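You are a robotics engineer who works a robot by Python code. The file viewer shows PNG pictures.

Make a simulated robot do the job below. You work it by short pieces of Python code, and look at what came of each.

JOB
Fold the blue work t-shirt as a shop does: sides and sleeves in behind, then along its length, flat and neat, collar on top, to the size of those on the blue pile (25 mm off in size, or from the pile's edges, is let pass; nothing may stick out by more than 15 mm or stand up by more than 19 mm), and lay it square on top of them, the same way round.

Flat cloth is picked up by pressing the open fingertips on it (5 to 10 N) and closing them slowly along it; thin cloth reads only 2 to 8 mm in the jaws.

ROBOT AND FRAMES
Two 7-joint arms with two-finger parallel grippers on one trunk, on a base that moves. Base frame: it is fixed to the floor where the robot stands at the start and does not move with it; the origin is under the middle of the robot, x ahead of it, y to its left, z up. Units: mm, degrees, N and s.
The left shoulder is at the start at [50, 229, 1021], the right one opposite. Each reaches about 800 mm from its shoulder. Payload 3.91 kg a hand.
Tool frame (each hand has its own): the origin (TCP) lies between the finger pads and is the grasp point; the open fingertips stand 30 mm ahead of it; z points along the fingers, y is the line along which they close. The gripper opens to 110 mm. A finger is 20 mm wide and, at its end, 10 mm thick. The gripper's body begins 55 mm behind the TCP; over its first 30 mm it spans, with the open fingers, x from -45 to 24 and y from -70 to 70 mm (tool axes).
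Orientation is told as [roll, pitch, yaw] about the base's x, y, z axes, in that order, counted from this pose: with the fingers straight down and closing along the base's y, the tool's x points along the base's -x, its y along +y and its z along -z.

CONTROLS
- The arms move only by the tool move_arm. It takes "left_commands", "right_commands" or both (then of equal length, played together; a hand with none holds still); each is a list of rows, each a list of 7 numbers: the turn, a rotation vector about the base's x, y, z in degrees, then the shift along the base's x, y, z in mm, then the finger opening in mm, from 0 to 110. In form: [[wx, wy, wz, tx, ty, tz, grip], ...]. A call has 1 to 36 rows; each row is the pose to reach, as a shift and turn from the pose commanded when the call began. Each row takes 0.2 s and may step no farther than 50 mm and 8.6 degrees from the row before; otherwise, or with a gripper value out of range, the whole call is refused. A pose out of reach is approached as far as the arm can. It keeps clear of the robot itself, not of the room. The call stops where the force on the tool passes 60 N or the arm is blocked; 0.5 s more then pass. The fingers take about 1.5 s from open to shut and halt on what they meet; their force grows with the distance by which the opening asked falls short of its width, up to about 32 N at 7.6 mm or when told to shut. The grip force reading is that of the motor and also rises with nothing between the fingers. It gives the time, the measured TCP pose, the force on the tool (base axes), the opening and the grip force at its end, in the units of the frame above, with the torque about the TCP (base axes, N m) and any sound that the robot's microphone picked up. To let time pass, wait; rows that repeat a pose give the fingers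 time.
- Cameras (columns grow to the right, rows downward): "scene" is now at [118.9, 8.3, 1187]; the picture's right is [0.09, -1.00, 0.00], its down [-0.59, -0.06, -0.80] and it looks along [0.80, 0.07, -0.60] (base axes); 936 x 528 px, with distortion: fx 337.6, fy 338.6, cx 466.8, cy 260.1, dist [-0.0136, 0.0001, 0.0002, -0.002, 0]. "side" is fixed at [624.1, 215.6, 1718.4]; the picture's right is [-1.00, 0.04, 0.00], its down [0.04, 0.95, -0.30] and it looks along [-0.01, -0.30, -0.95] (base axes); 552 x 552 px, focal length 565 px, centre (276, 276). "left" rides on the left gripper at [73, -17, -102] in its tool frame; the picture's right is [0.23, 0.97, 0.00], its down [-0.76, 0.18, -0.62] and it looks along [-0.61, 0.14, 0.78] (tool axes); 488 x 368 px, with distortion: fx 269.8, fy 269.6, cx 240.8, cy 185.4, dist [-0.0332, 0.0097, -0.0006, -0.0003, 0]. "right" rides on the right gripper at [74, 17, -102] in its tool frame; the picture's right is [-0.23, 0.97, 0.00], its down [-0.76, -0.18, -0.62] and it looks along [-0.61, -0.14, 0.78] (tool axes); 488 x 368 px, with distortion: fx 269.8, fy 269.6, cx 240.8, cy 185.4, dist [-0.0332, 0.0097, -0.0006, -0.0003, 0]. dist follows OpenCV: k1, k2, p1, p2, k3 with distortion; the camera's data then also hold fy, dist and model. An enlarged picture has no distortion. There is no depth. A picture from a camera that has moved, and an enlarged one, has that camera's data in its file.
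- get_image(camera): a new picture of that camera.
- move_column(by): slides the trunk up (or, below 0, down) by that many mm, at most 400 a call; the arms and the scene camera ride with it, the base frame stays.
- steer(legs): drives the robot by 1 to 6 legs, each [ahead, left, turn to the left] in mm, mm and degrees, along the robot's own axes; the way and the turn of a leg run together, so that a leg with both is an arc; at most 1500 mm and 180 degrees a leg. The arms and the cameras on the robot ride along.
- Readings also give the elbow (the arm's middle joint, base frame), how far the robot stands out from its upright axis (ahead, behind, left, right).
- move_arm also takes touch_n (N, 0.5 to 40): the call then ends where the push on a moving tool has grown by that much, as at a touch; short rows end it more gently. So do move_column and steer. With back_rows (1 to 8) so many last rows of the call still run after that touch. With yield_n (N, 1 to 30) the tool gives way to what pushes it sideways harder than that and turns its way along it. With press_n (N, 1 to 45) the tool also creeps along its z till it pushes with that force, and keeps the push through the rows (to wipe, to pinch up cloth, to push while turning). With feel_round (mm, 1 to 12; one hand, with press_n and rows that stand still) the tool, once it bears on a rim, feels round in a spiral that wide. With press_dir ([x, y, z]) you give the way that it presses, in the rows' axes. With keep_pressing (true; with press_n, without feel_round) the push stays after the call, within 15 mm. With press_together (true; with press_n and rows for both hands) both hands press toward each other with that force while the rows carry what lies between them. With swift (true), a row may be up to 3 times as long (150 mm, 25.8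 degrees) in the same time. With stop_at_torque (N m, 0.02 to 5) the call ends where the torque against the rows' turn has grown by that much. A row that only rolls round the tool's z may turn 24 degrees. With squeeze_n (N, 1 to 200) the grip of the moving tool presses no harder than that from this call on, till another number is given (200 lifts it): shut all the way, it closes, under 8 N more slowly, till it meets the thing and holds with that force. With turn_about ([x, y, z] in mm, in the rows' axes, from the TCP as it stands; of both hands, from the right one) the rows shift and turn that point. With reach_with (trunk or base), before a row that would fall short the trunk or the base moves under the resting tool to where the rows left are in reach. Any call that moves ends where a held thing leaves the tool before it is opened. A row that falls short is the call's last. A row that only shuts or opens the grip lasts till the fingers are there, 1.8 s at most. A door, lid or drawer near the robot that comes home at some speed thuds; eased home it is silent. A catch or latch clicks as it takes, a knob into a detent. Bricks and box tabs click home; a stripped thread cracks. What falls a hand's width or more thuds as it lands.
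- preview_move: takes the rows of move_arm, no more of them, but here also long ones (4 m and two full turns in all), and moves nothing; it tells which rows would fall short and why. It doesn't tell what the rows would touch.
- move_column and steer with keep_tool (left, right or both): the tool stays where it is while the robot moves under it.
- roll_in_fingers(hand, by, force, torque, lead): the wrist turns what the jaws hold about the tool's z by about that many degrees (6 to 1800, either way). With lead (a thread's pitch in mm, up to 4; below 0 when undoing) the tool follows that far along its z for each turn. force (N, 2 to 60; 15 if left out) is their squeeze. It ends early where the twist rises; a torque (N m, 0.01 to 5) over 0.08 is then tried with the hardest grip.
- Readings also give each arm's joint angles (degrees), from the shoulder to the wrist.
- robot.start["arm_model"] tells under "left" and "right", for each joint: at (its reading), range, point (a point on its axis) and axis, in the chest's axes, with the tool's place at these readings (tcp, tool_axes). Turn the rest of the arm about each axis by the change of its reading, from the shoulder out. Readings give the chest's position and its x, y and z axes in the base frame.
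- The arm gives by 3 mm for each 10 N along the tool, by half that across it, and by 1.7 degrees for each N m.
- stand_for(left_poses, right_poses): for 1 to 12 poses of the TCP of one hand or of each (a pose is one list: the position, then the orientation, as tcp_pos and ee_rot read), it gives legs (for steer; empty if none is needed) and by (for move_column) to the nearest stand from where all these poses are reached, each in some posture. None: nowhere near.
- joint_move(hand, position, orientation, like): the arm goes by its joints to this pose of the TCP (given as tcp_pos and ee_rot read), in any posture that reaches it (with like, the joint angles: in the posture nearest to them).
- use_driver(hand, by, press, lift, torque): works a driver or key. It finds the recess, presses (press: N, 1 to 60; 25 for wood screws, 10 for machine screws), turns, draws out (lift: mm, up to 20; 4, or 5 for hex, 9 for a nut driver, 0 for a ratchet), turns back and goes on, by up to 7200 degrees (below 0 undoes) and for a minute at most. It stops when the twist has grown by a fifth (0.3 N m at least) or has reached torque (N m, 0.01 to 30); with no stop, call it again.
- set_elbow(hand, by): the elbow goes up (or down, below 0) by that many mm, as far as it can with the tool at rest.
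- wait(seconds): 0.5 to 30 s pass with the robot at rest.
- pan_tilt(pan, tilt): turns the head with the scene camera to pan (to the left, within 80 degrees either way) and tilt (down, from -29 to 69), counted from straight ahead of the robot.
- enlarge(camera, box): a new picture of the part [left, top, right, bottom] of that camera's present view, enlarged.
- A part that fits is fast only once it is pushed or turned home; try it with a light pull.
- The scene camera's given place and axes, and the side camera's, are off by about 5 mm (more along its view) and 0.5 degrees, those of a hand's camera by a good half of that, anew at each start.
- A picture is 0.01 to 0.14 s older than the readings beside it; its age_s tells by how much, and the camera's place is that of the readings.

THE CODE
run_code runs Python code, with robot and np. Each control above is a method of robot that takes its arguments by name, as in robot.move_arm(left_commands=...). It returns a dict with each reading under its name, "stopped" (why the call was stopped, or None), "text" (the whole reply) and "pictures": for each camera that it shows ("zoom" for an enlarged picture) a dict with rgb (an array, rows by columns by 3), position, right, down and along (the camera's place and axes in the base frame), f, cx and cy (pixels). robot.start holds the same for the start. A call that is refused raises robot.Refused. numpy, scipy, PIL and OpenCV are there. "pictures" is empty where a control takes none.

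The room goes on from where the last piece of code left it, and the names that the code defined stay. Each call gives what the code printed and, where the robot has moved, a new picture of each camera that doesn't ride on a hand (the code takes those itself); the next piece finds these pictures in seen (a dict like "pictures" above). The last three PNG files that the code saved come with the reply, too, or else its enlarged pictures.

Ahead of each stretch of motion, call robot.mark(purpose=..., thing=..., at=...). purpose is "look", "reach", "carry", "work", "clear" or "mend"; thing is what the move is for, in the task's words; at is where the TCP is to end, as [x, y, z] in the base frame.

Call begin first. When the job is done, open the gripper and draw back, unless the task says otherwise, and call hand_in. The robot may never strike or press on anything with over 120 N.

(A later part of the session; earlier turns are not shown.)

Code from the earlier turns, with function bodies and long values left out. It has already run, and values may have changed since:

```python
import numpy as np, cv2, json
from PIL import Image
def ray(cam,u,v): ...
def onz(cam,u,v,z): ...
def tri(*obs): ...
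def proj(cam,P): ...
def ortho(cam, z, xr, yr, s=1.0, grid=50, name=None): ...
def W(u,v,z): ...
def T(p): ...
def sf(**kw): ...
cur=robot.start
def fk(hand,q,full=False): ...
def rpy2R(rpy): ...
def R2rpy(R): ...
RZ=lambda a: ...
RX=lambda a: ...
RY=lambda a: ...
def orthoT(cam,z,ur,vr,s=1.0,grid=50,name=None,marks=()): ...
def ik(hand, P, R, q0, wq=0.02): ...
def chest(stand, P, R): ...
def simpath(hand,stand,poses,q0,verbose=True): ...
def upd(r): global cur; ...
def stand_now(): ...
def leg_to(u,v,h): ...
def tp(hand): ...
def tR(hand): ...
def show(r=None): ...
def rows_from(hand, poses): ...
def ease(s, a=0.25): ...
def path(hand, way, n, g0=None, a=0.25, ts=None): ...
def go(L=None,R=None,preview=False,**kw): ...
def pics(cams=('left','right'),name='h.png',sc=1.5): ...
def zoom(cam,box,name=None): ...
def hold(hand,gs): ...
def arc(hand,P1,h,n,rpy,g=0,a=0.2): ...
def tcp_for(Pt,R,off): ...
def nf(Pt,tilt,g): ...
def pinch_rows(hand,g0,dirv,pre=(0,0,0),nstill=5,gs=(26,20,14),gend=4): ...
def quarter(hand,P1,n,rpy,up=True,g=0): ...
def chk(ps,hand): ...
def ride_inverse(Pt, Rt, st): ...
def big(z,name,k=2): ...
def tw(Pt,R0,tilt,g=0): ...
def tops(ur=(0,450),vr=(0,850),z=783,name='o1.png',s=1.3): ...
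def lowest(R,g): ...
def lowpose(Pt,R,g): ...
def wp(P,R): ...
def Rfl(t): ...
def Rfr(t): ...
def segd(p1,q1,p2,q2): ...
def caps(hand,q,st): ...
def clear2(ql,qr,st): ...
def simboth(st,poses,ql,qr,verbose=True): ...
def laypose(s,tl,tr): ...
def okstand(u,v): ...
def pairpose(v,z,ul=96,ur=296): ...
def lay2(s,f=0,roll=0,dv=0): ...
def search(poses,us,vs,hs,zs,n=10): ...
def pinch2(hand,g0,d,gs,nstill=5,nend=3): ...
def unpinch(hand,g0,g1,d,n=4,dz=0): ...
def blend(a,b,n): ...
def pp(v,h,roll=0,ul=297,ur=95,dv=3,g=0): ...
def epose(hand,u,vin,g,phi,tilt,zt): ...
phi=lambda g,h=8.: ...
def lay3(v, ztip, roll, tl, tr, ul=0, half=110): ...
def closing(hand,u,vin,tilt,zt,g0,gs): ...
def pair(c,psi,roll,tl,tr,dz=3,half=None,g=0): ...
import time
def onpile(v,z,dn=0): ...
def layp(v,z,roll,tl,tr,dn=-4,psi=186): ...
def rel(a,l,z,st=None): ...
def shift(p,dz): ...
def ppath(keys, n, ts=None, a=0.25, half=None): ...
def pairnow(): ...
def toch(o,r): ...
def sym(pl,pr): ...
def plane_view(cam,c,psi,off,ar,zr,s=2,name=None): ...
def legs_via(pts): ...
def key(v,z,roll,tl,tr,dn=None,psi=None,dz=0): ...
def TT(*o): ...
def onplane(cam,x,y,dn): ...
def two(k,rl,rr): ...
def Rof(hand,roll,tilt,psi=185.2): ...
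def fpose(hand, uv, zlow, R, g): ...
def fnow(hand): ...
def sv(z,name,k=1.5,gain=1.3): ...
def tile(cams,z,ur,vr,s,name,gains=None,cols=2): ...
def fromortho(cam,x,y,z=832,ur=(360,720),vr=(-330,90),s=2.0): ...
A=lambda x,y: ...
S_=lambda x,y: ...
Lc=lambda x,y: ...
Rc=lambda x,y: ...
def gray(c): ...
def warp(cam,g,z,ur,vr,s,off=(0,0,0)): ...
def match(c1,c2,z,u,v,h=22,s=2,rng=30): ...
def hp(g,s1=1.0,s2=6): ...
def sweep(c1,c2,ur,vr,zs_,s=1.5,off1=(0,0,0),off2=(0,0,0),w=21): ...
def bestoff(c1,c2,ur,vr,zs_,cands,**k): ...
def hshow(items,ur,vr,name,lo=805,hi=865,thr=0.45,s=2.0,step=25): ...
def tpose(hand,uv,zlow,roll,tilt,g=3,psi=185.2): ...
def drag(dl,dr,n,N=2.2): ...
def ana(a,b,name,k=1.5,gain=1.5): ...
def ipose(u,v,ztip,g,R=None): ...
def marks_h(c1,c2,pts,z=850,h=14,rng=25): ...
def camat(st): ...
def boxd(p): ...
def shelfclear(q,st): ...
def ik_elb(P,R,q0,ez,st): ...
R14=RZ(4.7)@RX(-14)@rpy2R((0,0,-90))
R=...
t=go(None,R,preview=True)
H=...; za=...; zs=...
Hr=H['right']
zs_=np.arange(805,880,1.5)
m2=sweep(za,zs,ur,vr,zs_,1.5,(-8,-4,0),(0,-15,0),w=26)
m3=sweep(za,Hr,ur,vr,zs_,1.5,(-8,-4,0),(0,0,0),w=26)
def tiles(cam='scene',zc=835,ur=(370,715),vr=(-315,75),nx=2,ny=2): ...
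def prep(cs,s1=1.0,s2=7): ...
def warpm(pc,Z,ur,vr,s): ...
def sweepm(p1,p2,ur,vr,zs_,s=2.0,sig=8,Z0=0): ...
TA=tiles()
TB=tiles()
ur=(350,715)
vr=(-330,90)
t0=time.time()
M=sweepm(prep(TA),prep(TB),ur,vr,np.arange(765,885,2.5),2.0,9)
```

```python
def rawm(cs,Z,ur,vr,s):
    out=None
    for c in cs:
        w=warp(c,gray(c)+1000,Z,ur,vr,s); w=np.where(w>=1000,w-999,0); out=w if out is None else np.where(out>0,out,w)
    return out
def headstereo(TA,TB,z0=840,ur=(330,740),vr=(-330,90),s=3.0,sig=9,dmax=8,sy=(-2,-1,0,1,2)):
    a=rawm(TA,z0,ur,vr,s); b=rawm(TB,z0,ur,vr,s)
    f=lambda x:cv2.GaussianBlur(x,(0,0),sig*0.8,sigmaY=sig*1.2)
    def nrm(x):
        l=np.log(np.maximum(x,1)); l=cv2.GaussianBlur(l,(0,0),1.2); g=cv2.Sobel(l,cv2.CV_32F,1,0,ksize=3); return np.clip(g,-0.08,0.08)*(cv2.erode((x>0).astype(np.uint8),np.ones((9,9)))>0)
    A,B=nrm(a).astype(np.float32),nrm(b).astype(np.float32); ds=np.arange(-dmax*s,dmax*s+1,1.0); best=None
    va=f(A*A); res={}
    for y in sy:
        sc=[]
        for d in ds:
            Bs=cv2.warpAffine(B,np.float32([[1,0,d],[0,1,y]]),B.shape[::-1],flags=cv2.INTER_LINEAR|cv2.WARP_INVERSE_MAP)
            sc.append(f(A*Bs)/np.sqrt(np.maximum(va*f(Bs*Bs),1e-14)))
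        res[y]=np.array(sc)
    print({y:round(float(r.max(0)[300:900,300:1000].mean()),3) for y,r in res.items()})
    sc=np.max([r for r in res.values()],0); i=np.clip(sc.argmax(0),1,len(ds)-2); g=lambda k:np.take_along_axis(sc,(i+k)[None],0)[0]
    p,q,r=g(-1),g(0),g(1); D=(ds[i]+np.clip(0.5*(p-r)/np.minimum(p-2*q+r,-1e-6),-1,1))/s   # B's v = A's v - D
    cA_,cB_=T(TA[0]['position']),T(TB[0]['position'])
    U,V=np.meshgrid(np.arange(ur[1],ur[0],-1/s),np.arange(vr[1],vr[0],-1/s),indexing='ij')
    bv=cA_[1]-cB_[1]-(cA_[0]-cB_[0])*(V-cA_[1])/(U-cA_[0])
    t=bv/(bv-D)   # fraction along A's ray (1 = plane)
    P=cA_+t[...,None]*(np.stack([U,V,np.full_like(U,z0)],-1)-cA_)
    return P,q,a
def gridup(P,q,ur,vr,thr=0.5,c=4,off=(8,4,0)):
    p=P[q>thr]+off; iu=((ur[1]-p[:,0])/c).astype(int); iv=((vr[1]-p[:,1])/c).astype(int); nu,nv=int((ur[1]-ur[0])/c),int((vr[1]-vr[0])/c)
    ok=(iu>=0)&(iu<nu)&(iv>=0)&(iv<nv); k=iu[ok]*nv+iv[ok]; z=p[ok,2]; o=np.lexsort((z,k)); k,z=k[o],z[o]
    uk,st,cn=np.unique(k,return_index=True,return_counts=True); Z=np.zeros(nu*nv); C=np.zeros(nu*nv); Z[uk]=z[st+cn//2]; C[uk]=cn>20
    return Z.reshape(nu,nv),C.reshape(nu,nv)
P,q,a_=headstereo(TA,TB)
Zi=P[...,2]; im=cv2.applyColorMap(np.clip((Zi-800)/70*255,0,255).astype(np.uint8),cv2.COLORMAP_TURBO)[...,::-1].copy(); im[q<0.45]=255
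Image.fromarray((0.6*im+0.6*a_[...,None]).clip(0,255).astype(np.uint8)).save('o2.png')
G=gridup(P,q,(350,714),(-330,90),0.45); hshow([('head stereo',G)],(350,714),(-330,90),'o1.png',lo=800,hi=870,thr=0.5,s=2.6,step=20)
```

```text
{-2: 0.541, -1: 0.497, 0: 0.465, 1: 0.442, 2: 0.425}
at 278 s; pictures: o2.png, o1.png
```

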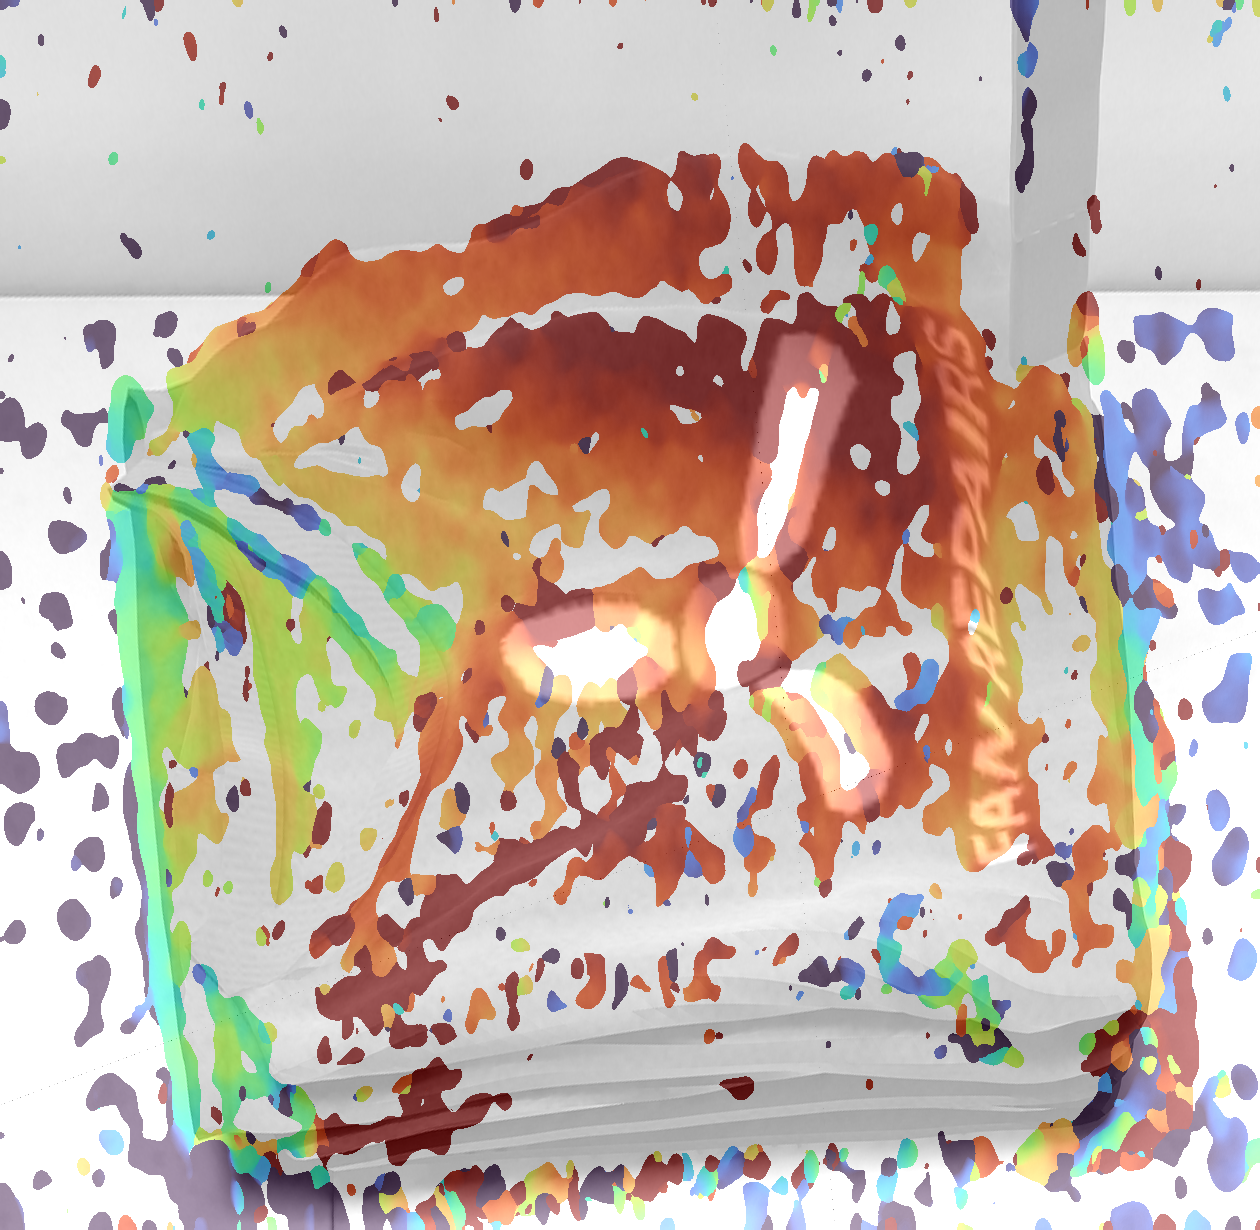

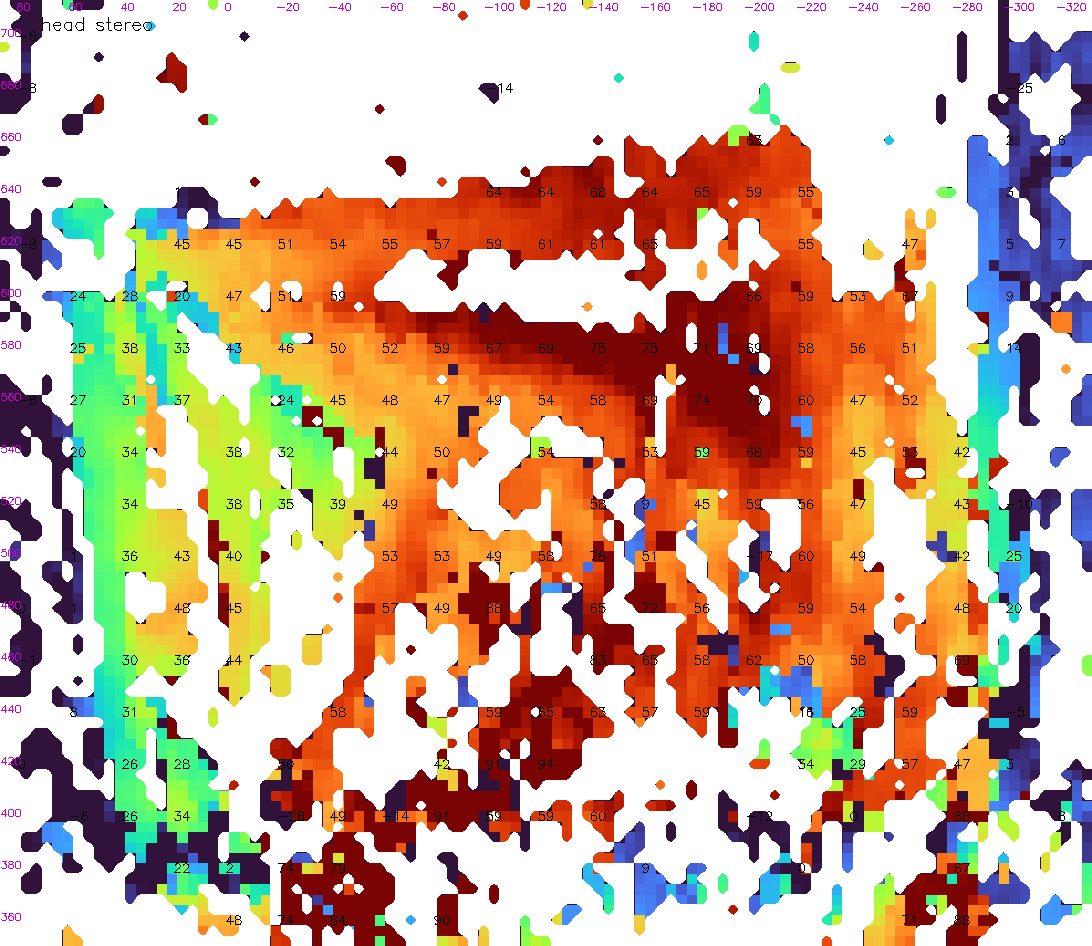

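```python
P,q,a_=headstereo(TA,TB,sy=(-12,-10,-9,-8,-7,-6,-5,-4,-3),dmax=10)
def viewP(P,q,a_,dz=0,thr=0.5):
    Zi=P[...,2]+dz; im=cv2.applyColorMap(np.clip((Zi-805)/65*255,0,255).astype(np.uint8),cv2.COLORMAP_TURBO)[...,::-1].copy(); im[q<thr]=255
    Image.fromarray((0.6*im+0.5*a_[...,None]).clip(0,255).astype(np.uint8)).save('o2.png')
viewP(P,q,a_)
for n,sl in (('table right',(slice(350,900),slice(1170,1240))),('table left',(slice(350,1100),slice(10,90))),('table near',(slice(1190,1225),slice(400,1100)))):
    m=q[sl]>0.5; print(n,m.mean().round(2),np.percentile(P[sl][m][:,2],[25,50,75]).round())
G=gridup(P,q,(350,714),(-330,90),0.5); hshow([('head stereo',G)],(350,714),(-330,90),'o1.png',lo=805,hi=870,thr=0.5,s=2.6,step=20)
```

```text
{-12: 0.482, -10: 0.579, -9: 0.639, -8: 0.694, -7: 0.729, -6: 0.733, -5: 0.706, -4: 0.655, -3: 0.597}
table right 0.4 [804. 805. 807.]
table left 0.32 [792. 794. 796.]
table near 0.64 [800. 802. 811.]
at 278 s; pictures: o2.png, o1.png
```

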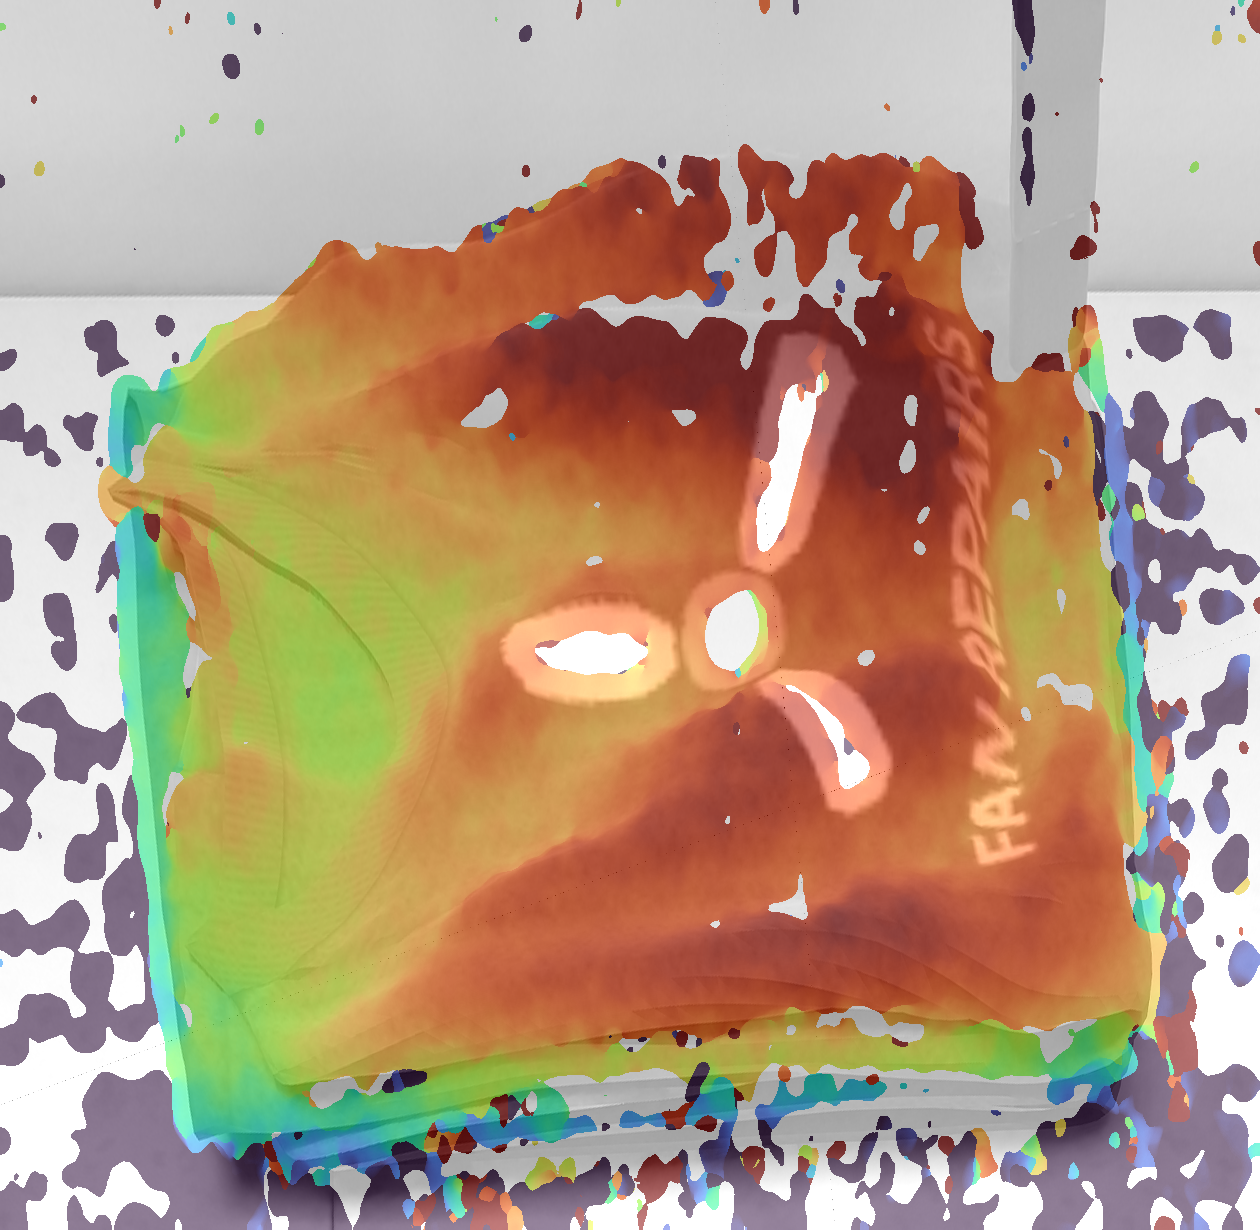

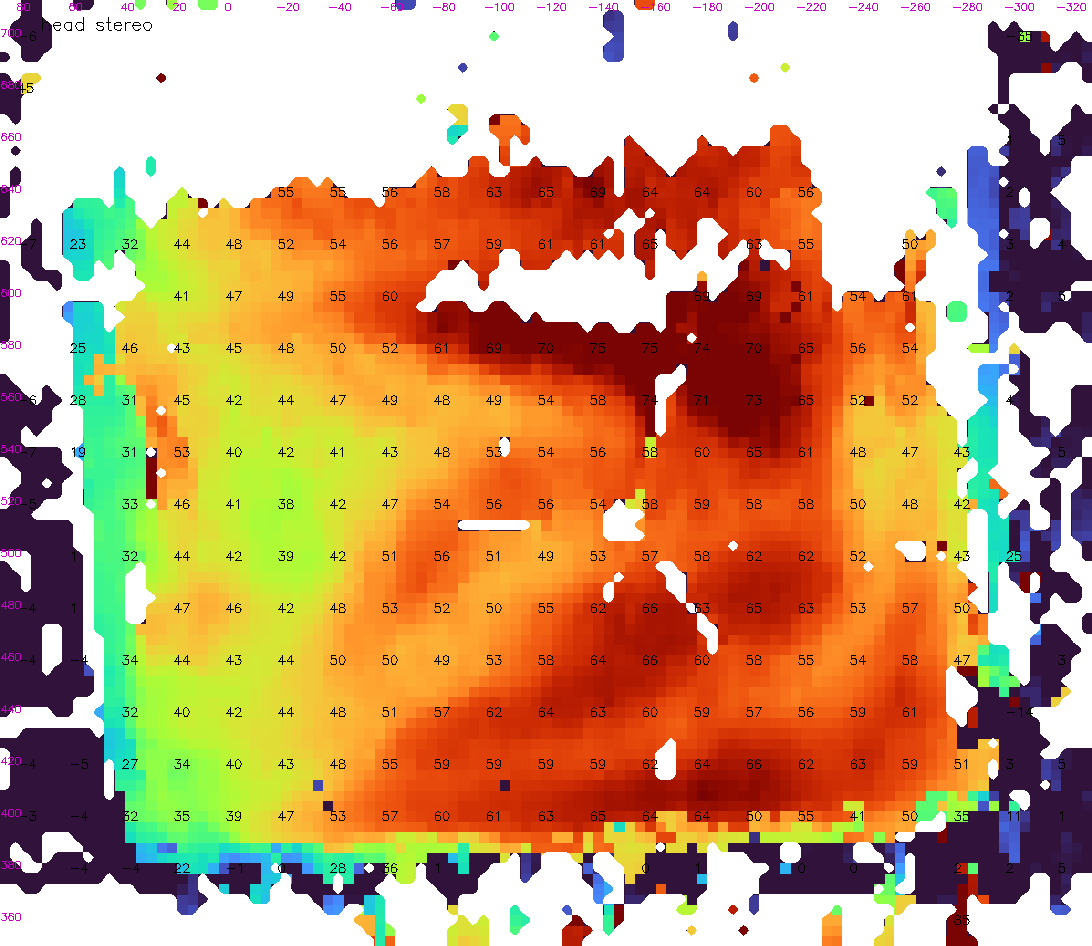

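```python
def calib(P,q,TA,z0=840,ur=(330,740),vr=(-330,90),s=3.0,ztab=781):
    cA_=T(TA[0]['position']); t=(cA_[2]-P[...,2])/(cA_[2]-z0); e=1/t
    U,V=np.meshgrid(np.arange(ur[1],ur[0],-1/s),np.arange(vr[1],vr[0],-1/s),indexing='ij')
    m=np.zeros(q.shape,bool); m[350:900,1175:1240]=1; m[350:1100,10:85]=1; m[1200:1226,450:1050]=1; m&=q>0.5
    et=(cA_[2]-z0)/(cA_[2]-ztab); X=lambda u,v:np.stack([np.ones_like(u),(u-500)/200,(v+120)/200],-1)
    for it in range(4):
        if it==0: m&=abs(P[...,2]-np.median(P[...,2][m]))<20
        co=np.linalg.lstsq(X(U[m],V[m]),e[m]-et,rcond=None)[0]; r=e-et-X(U,V)@co; m&=abs(r)<2.5*r[m].std()
    t2=1/(e-X(U,V)@co); print('calib',co.round(4),int(m.sum()))
    return cA_+t2[...,None]*(np.stack([U,V,np.full_like(U,z0)],-1)-cA_)
def stats(G):
    Z,C=G; U,V=np.meshgrid(714-2-4*np.arange(Z.shape[0]),90-2-4*np.arange(Z.shape[1]),indexing='ij'); m=(C>0)&(U>415)&(U<690)&(V<35)&(V>-275)&(Z>815)
    print('top z percentiles 5/25/50/75/95/99',np.percentile(Z[m],[5,25,50,75,95,99]).round(1))
P2=calib(P,q,TA); G=gridup(P2,q,(350,714),(-330,90),0.55); stats(G); G0=G
hshow([('head stereo',G)],(350,714),(-330,90),'o1.png',lo=805,hi=865,thr=0.5,s=2.6,step=20)
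```

```text
calib [ 0.0339 -0.0023 -0.0108] 37095
top z percentiles 5/25/50/75/95/99 [828.4 835.2 841.3 846.7 854.9 860.7]
at 278 s; pictures: o1.png
```

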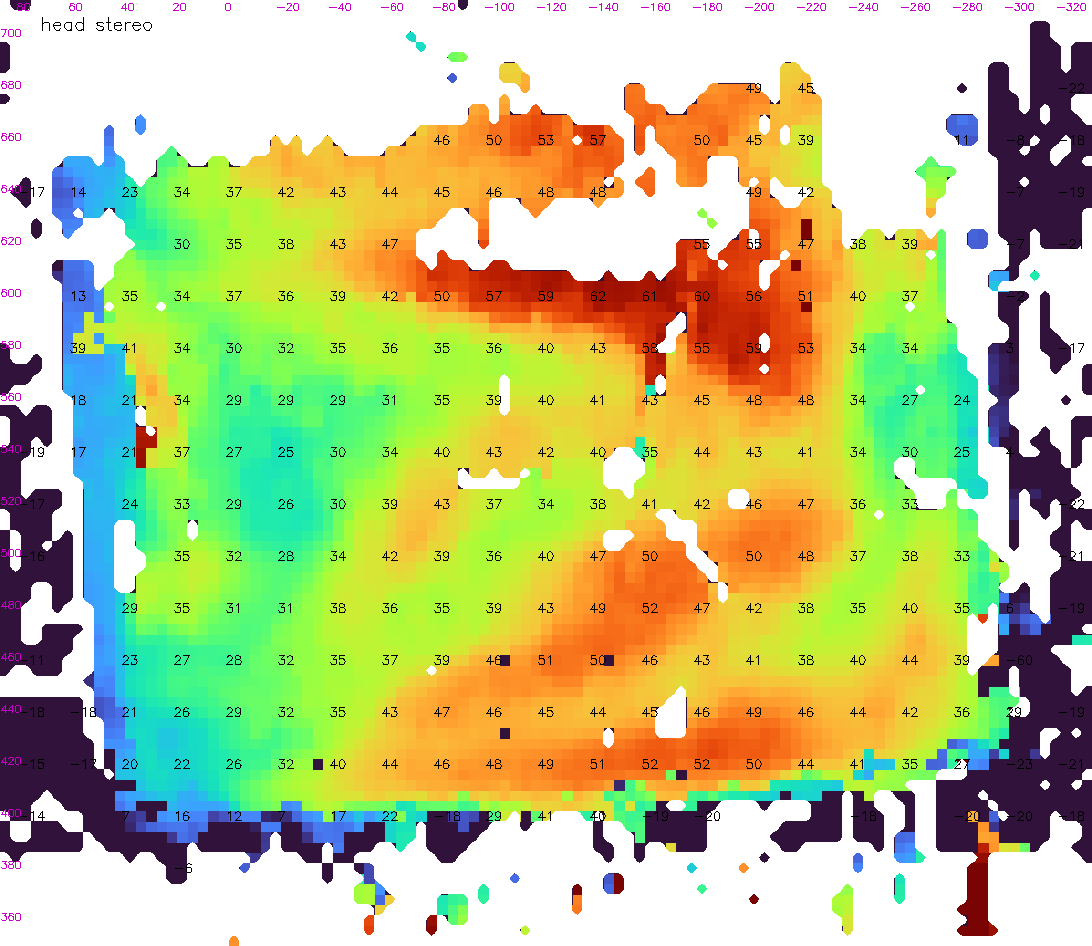

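```python
def iron(u,v,R_,zt,gmax=106,zup=885,lift=True):
    rows=blend(ipose(u,v,zup,3,R_),ipose(u,v,zt,3,R_),1)
    zz_=zup+(zt-zup)*ease(np.arange(1,8)/7,0.3)
    rows=[ipose(u,v,z,3,R_) for z in zz_]+[ipose(u,v,zt,g,R_) for g in list(np.linspace(3,gmax,8)[1:])+[gmax,gmax]]
    if lift: rows+=[ipose(u,v,z,gmax,R_) for z in (zt+6,zt+20,zt+40,zup-6,zup)]
    return rows
def shelfpath(R):
    q=np.array(cur['right_joint angles']); cl=[]; st=stand_now()
    for p in R[::2]:
        q,e=ik('right',*chest(st,p[0],p[1]),q); cl.append(shelfclear(q,st)[0])
    return min(cl),q.round()
Rv=rpy2R((0,-6,4.7))
R=path('right',[ipose(605,-148,885,3,Rv)],15,a=0.25)+iron(605,-148,Rv,824)
print(len(R),chk(R,'right'),shelfpath(R)); t=go(None,R,preview=True)
if 'every row' in t and chk(R,'right')[1]<8.55:
    robot.mark(purpose='work',thing='ridge in the folded blue work t-shirt (press flat)',at=[float(x) for x in W(*R[-1][0])])
    go(None,R)
    za=zoom('scene',[250,185,470,345]); sv(za,'z1.png',1.6,1.3); H=pics(('right',),sc=2)
```

```text
36 (np.float64(20.0), np.float64(8.0)) (74, array([  97.,   47., -109.,   54.,  -82.,   77., -140.]))
every row is in reach
t 287.5 stopped None stand [-136.3 -168.3   38.7 1118.5]
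left tcp [256.4 165.8 974.4] rpy [ -0.1   8.1 169.7] F [-0.3  0.   0.2] open 2.7 gf 0.1 elb [ -50.  263. 1218.] q [ 110.   14. -112.   80.  -69.   70.   12.]
right tcp [ 601.6 -148.   915.2] rpy [-0.1 -6.2  4.5] F [-0.2  0.  -0.2] open 106.2 gf 0.1 elb [ 352. -342. 1139.] q [  97.   46. -108.   53.  -82.   78. -140.]
["right joints allow a turn about the tool's z of: [310.0, -30.0]", 'stops so far: 1']
at 288 s; pictures: scene, side, z1.png, h.png
```

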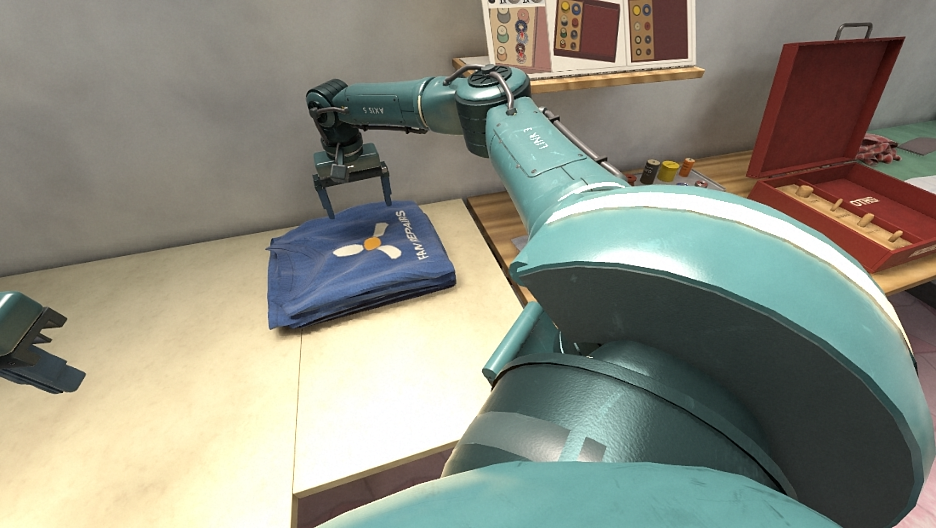

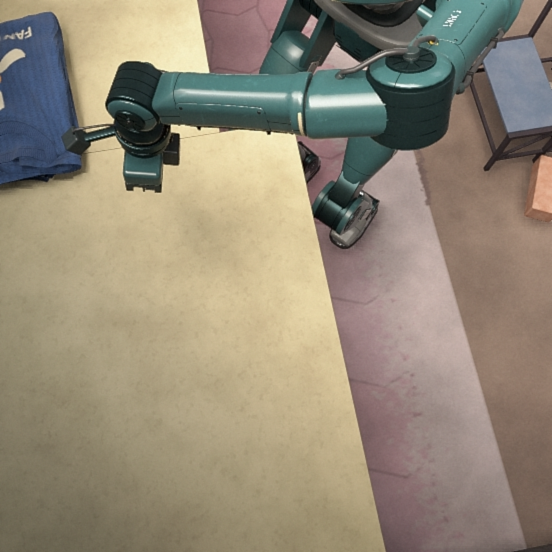

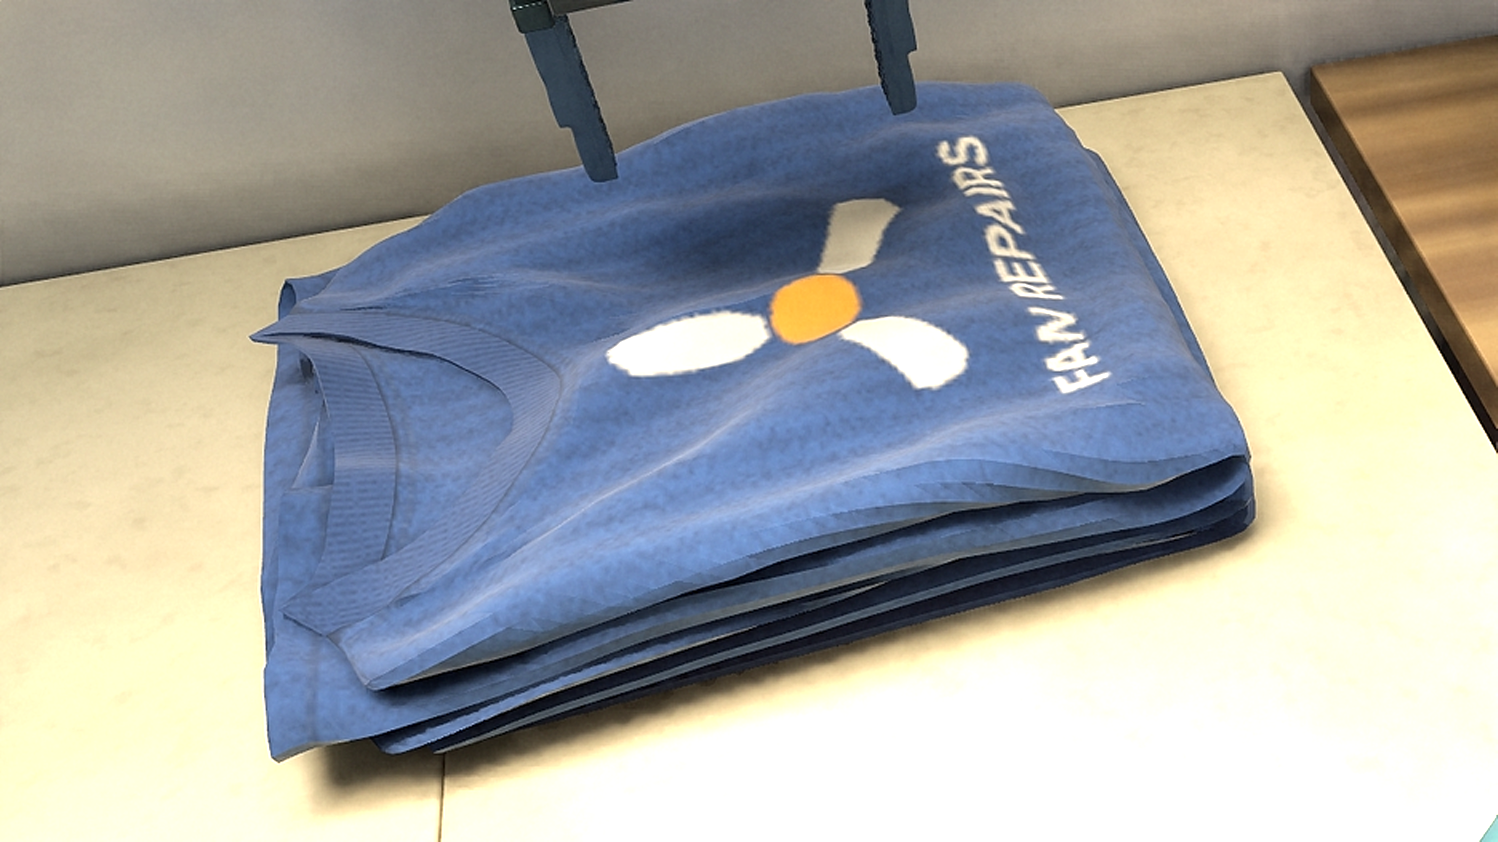

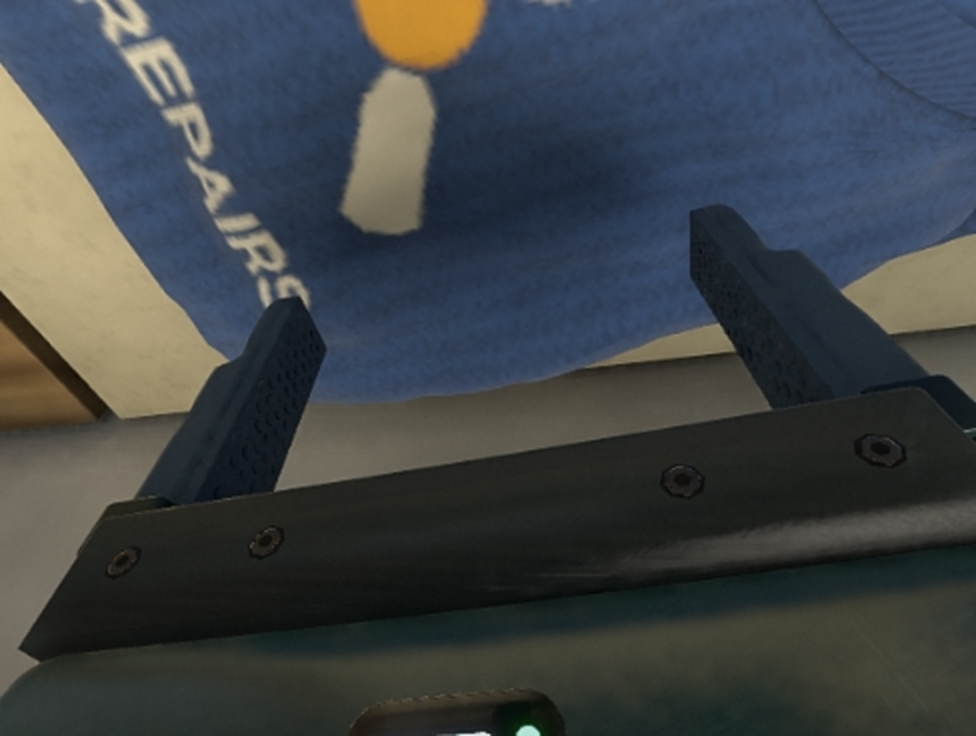

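```python
TB=tiles()
robot.mark(purpose='look',thing='top of the folded blue work t-shirt (check how flat it lies)',at=[float(x) for x in W(*tp('right'))])
upd(robot.pan_tilt(pan=-18,tilt=42))
TA=tiles()
P,q,a_=headstereo(TA,TB,sy=(-9,-8,-7,-6,-5,-4),dmax=10)
P2=calib(P,q,TA); G=gridup(P2,q,(350,714),(-330,90),0.5); stats(G); viewP(P2,q,a_)
hshow([('head stereo',G)],(350,714),(-330,90),'o1.png',lo=805,hi=865,thr=0.5,s=2.6,step=20)
```

```text
{-9: 0.593, -8: 0.651, -7: 0.697, -6: 0.717, -5: 0.704, -4: 0.664}
calib [ 0.035   0.0007 -0.0117] 34230
top z percentiles 5/25/50/75/95/99 [828.  833.3 838.8 843.8 850.8 853.9]
at 289 s; pictures: scene, side, o2.png, o1.png
```

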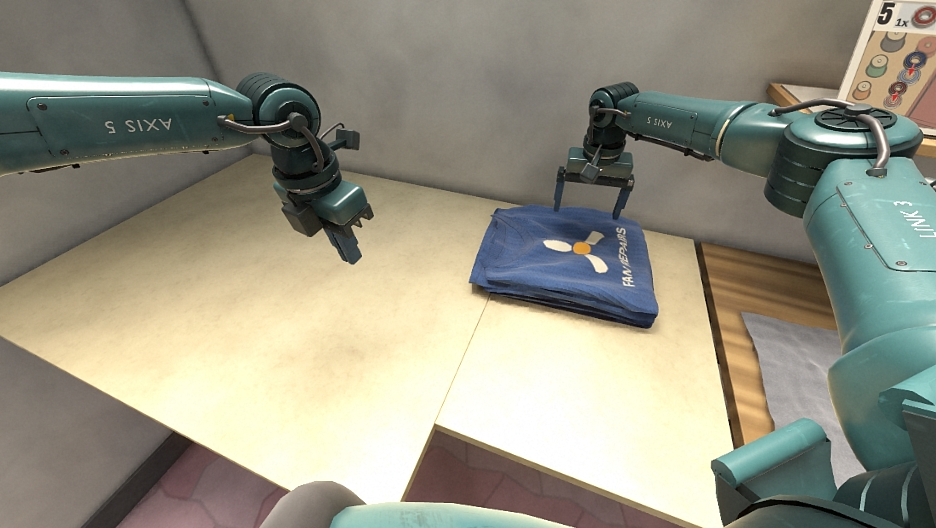

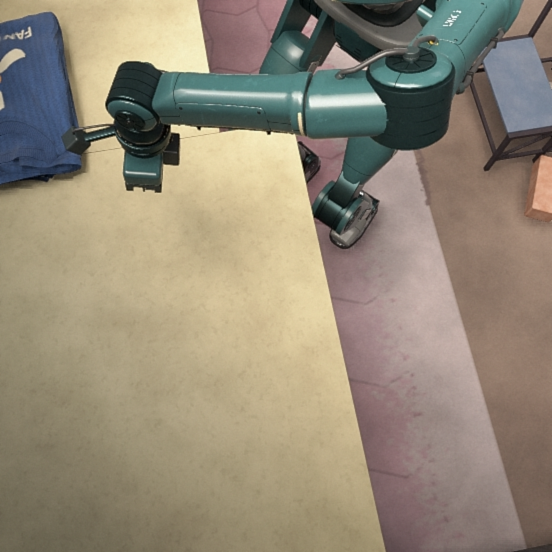

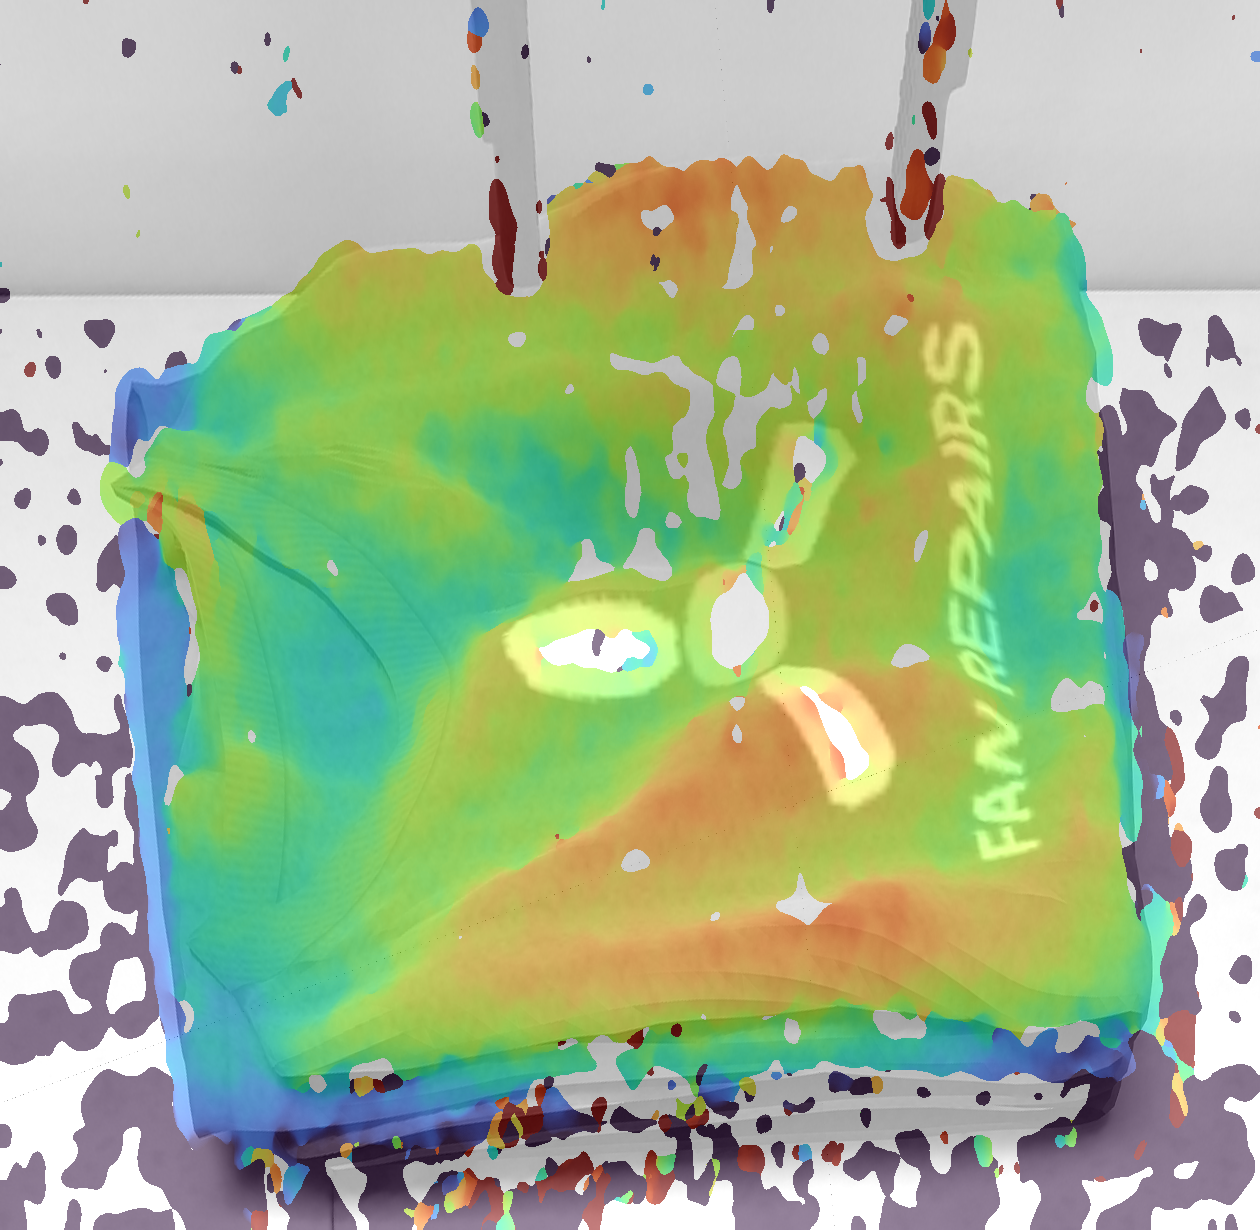

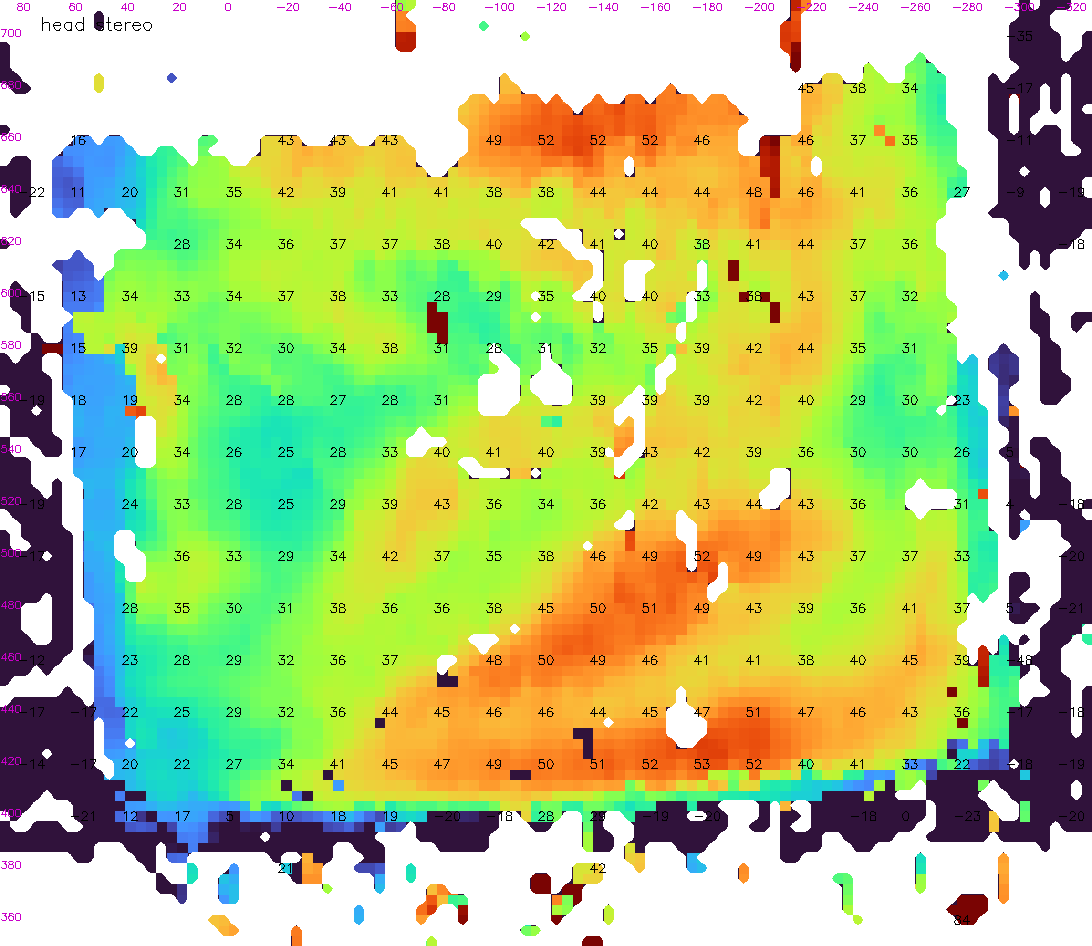

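```python
S4=(669,-148,rpy2R((0,-13,5.5)),829); S2=(482,-158,rpy2R((0,-2,25)),825); S3=(426,-160,rpy2R((0,0,6)),826)
def stroke(S,n):
    u,v,R_,zt=S
    R=path('right',[ipose(u,v,882,3,R_)],n,a=0.25)+iron(u,v,R_,zt,zup=882)
    sp=shelfpath(R); ck=chk(R,'right'); print(len(R),ck,sp); t=go(None,R,preview=True)
    if 'every row' in t and ck[1]<8.55 and sp[0]>40:
        robot.mark(purpose='work',thing='folds of the blue work t-shirt (press flat)',at=[float(x) for x in W(*R[-1][0])])
        go(None,R); return True
ok=stroke(S4,8)
za=zoom('scene',[455,190,675,340]); sv(za,'z1.png',1.6,1.3); H=pics(('right',),sc=2); Hfar=H['right']
```

```text
29 (np.float64(20.0), np.float64(1.1)) (92, array([  93.,   38., -106.,   32.,  -82.,   72., -152.]))
every row is in reach
t 301.1 stopped None stand [-136.3 -168.3   38.7 1118.5]
left tcp [256.3 165.8 974.5] rpy [ -0.1   8.1 169.7] F [-0.3  0.1  0.2] open 2.7 gf 0.0 elb [ -50.  263. 1218.] q [ 110.   14. -112.   80.  -69.   70.   12.]
right tcp [ 662.  -149.5  911.2] rpy [  0.2 -12.8   5.7] F [-0.2 -0.3 -0.3] open 105.6 gf 0.1 elb [ 353. -289. 1121.] q [  92.   37. -105.   29.  -83.   73. -154.]
["right joints allow a turn about the tool's z of: [320.0, -10.0]", 'stops so far: 1']
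at 301 s; pictures: scene, side, z1.png, h.png
```

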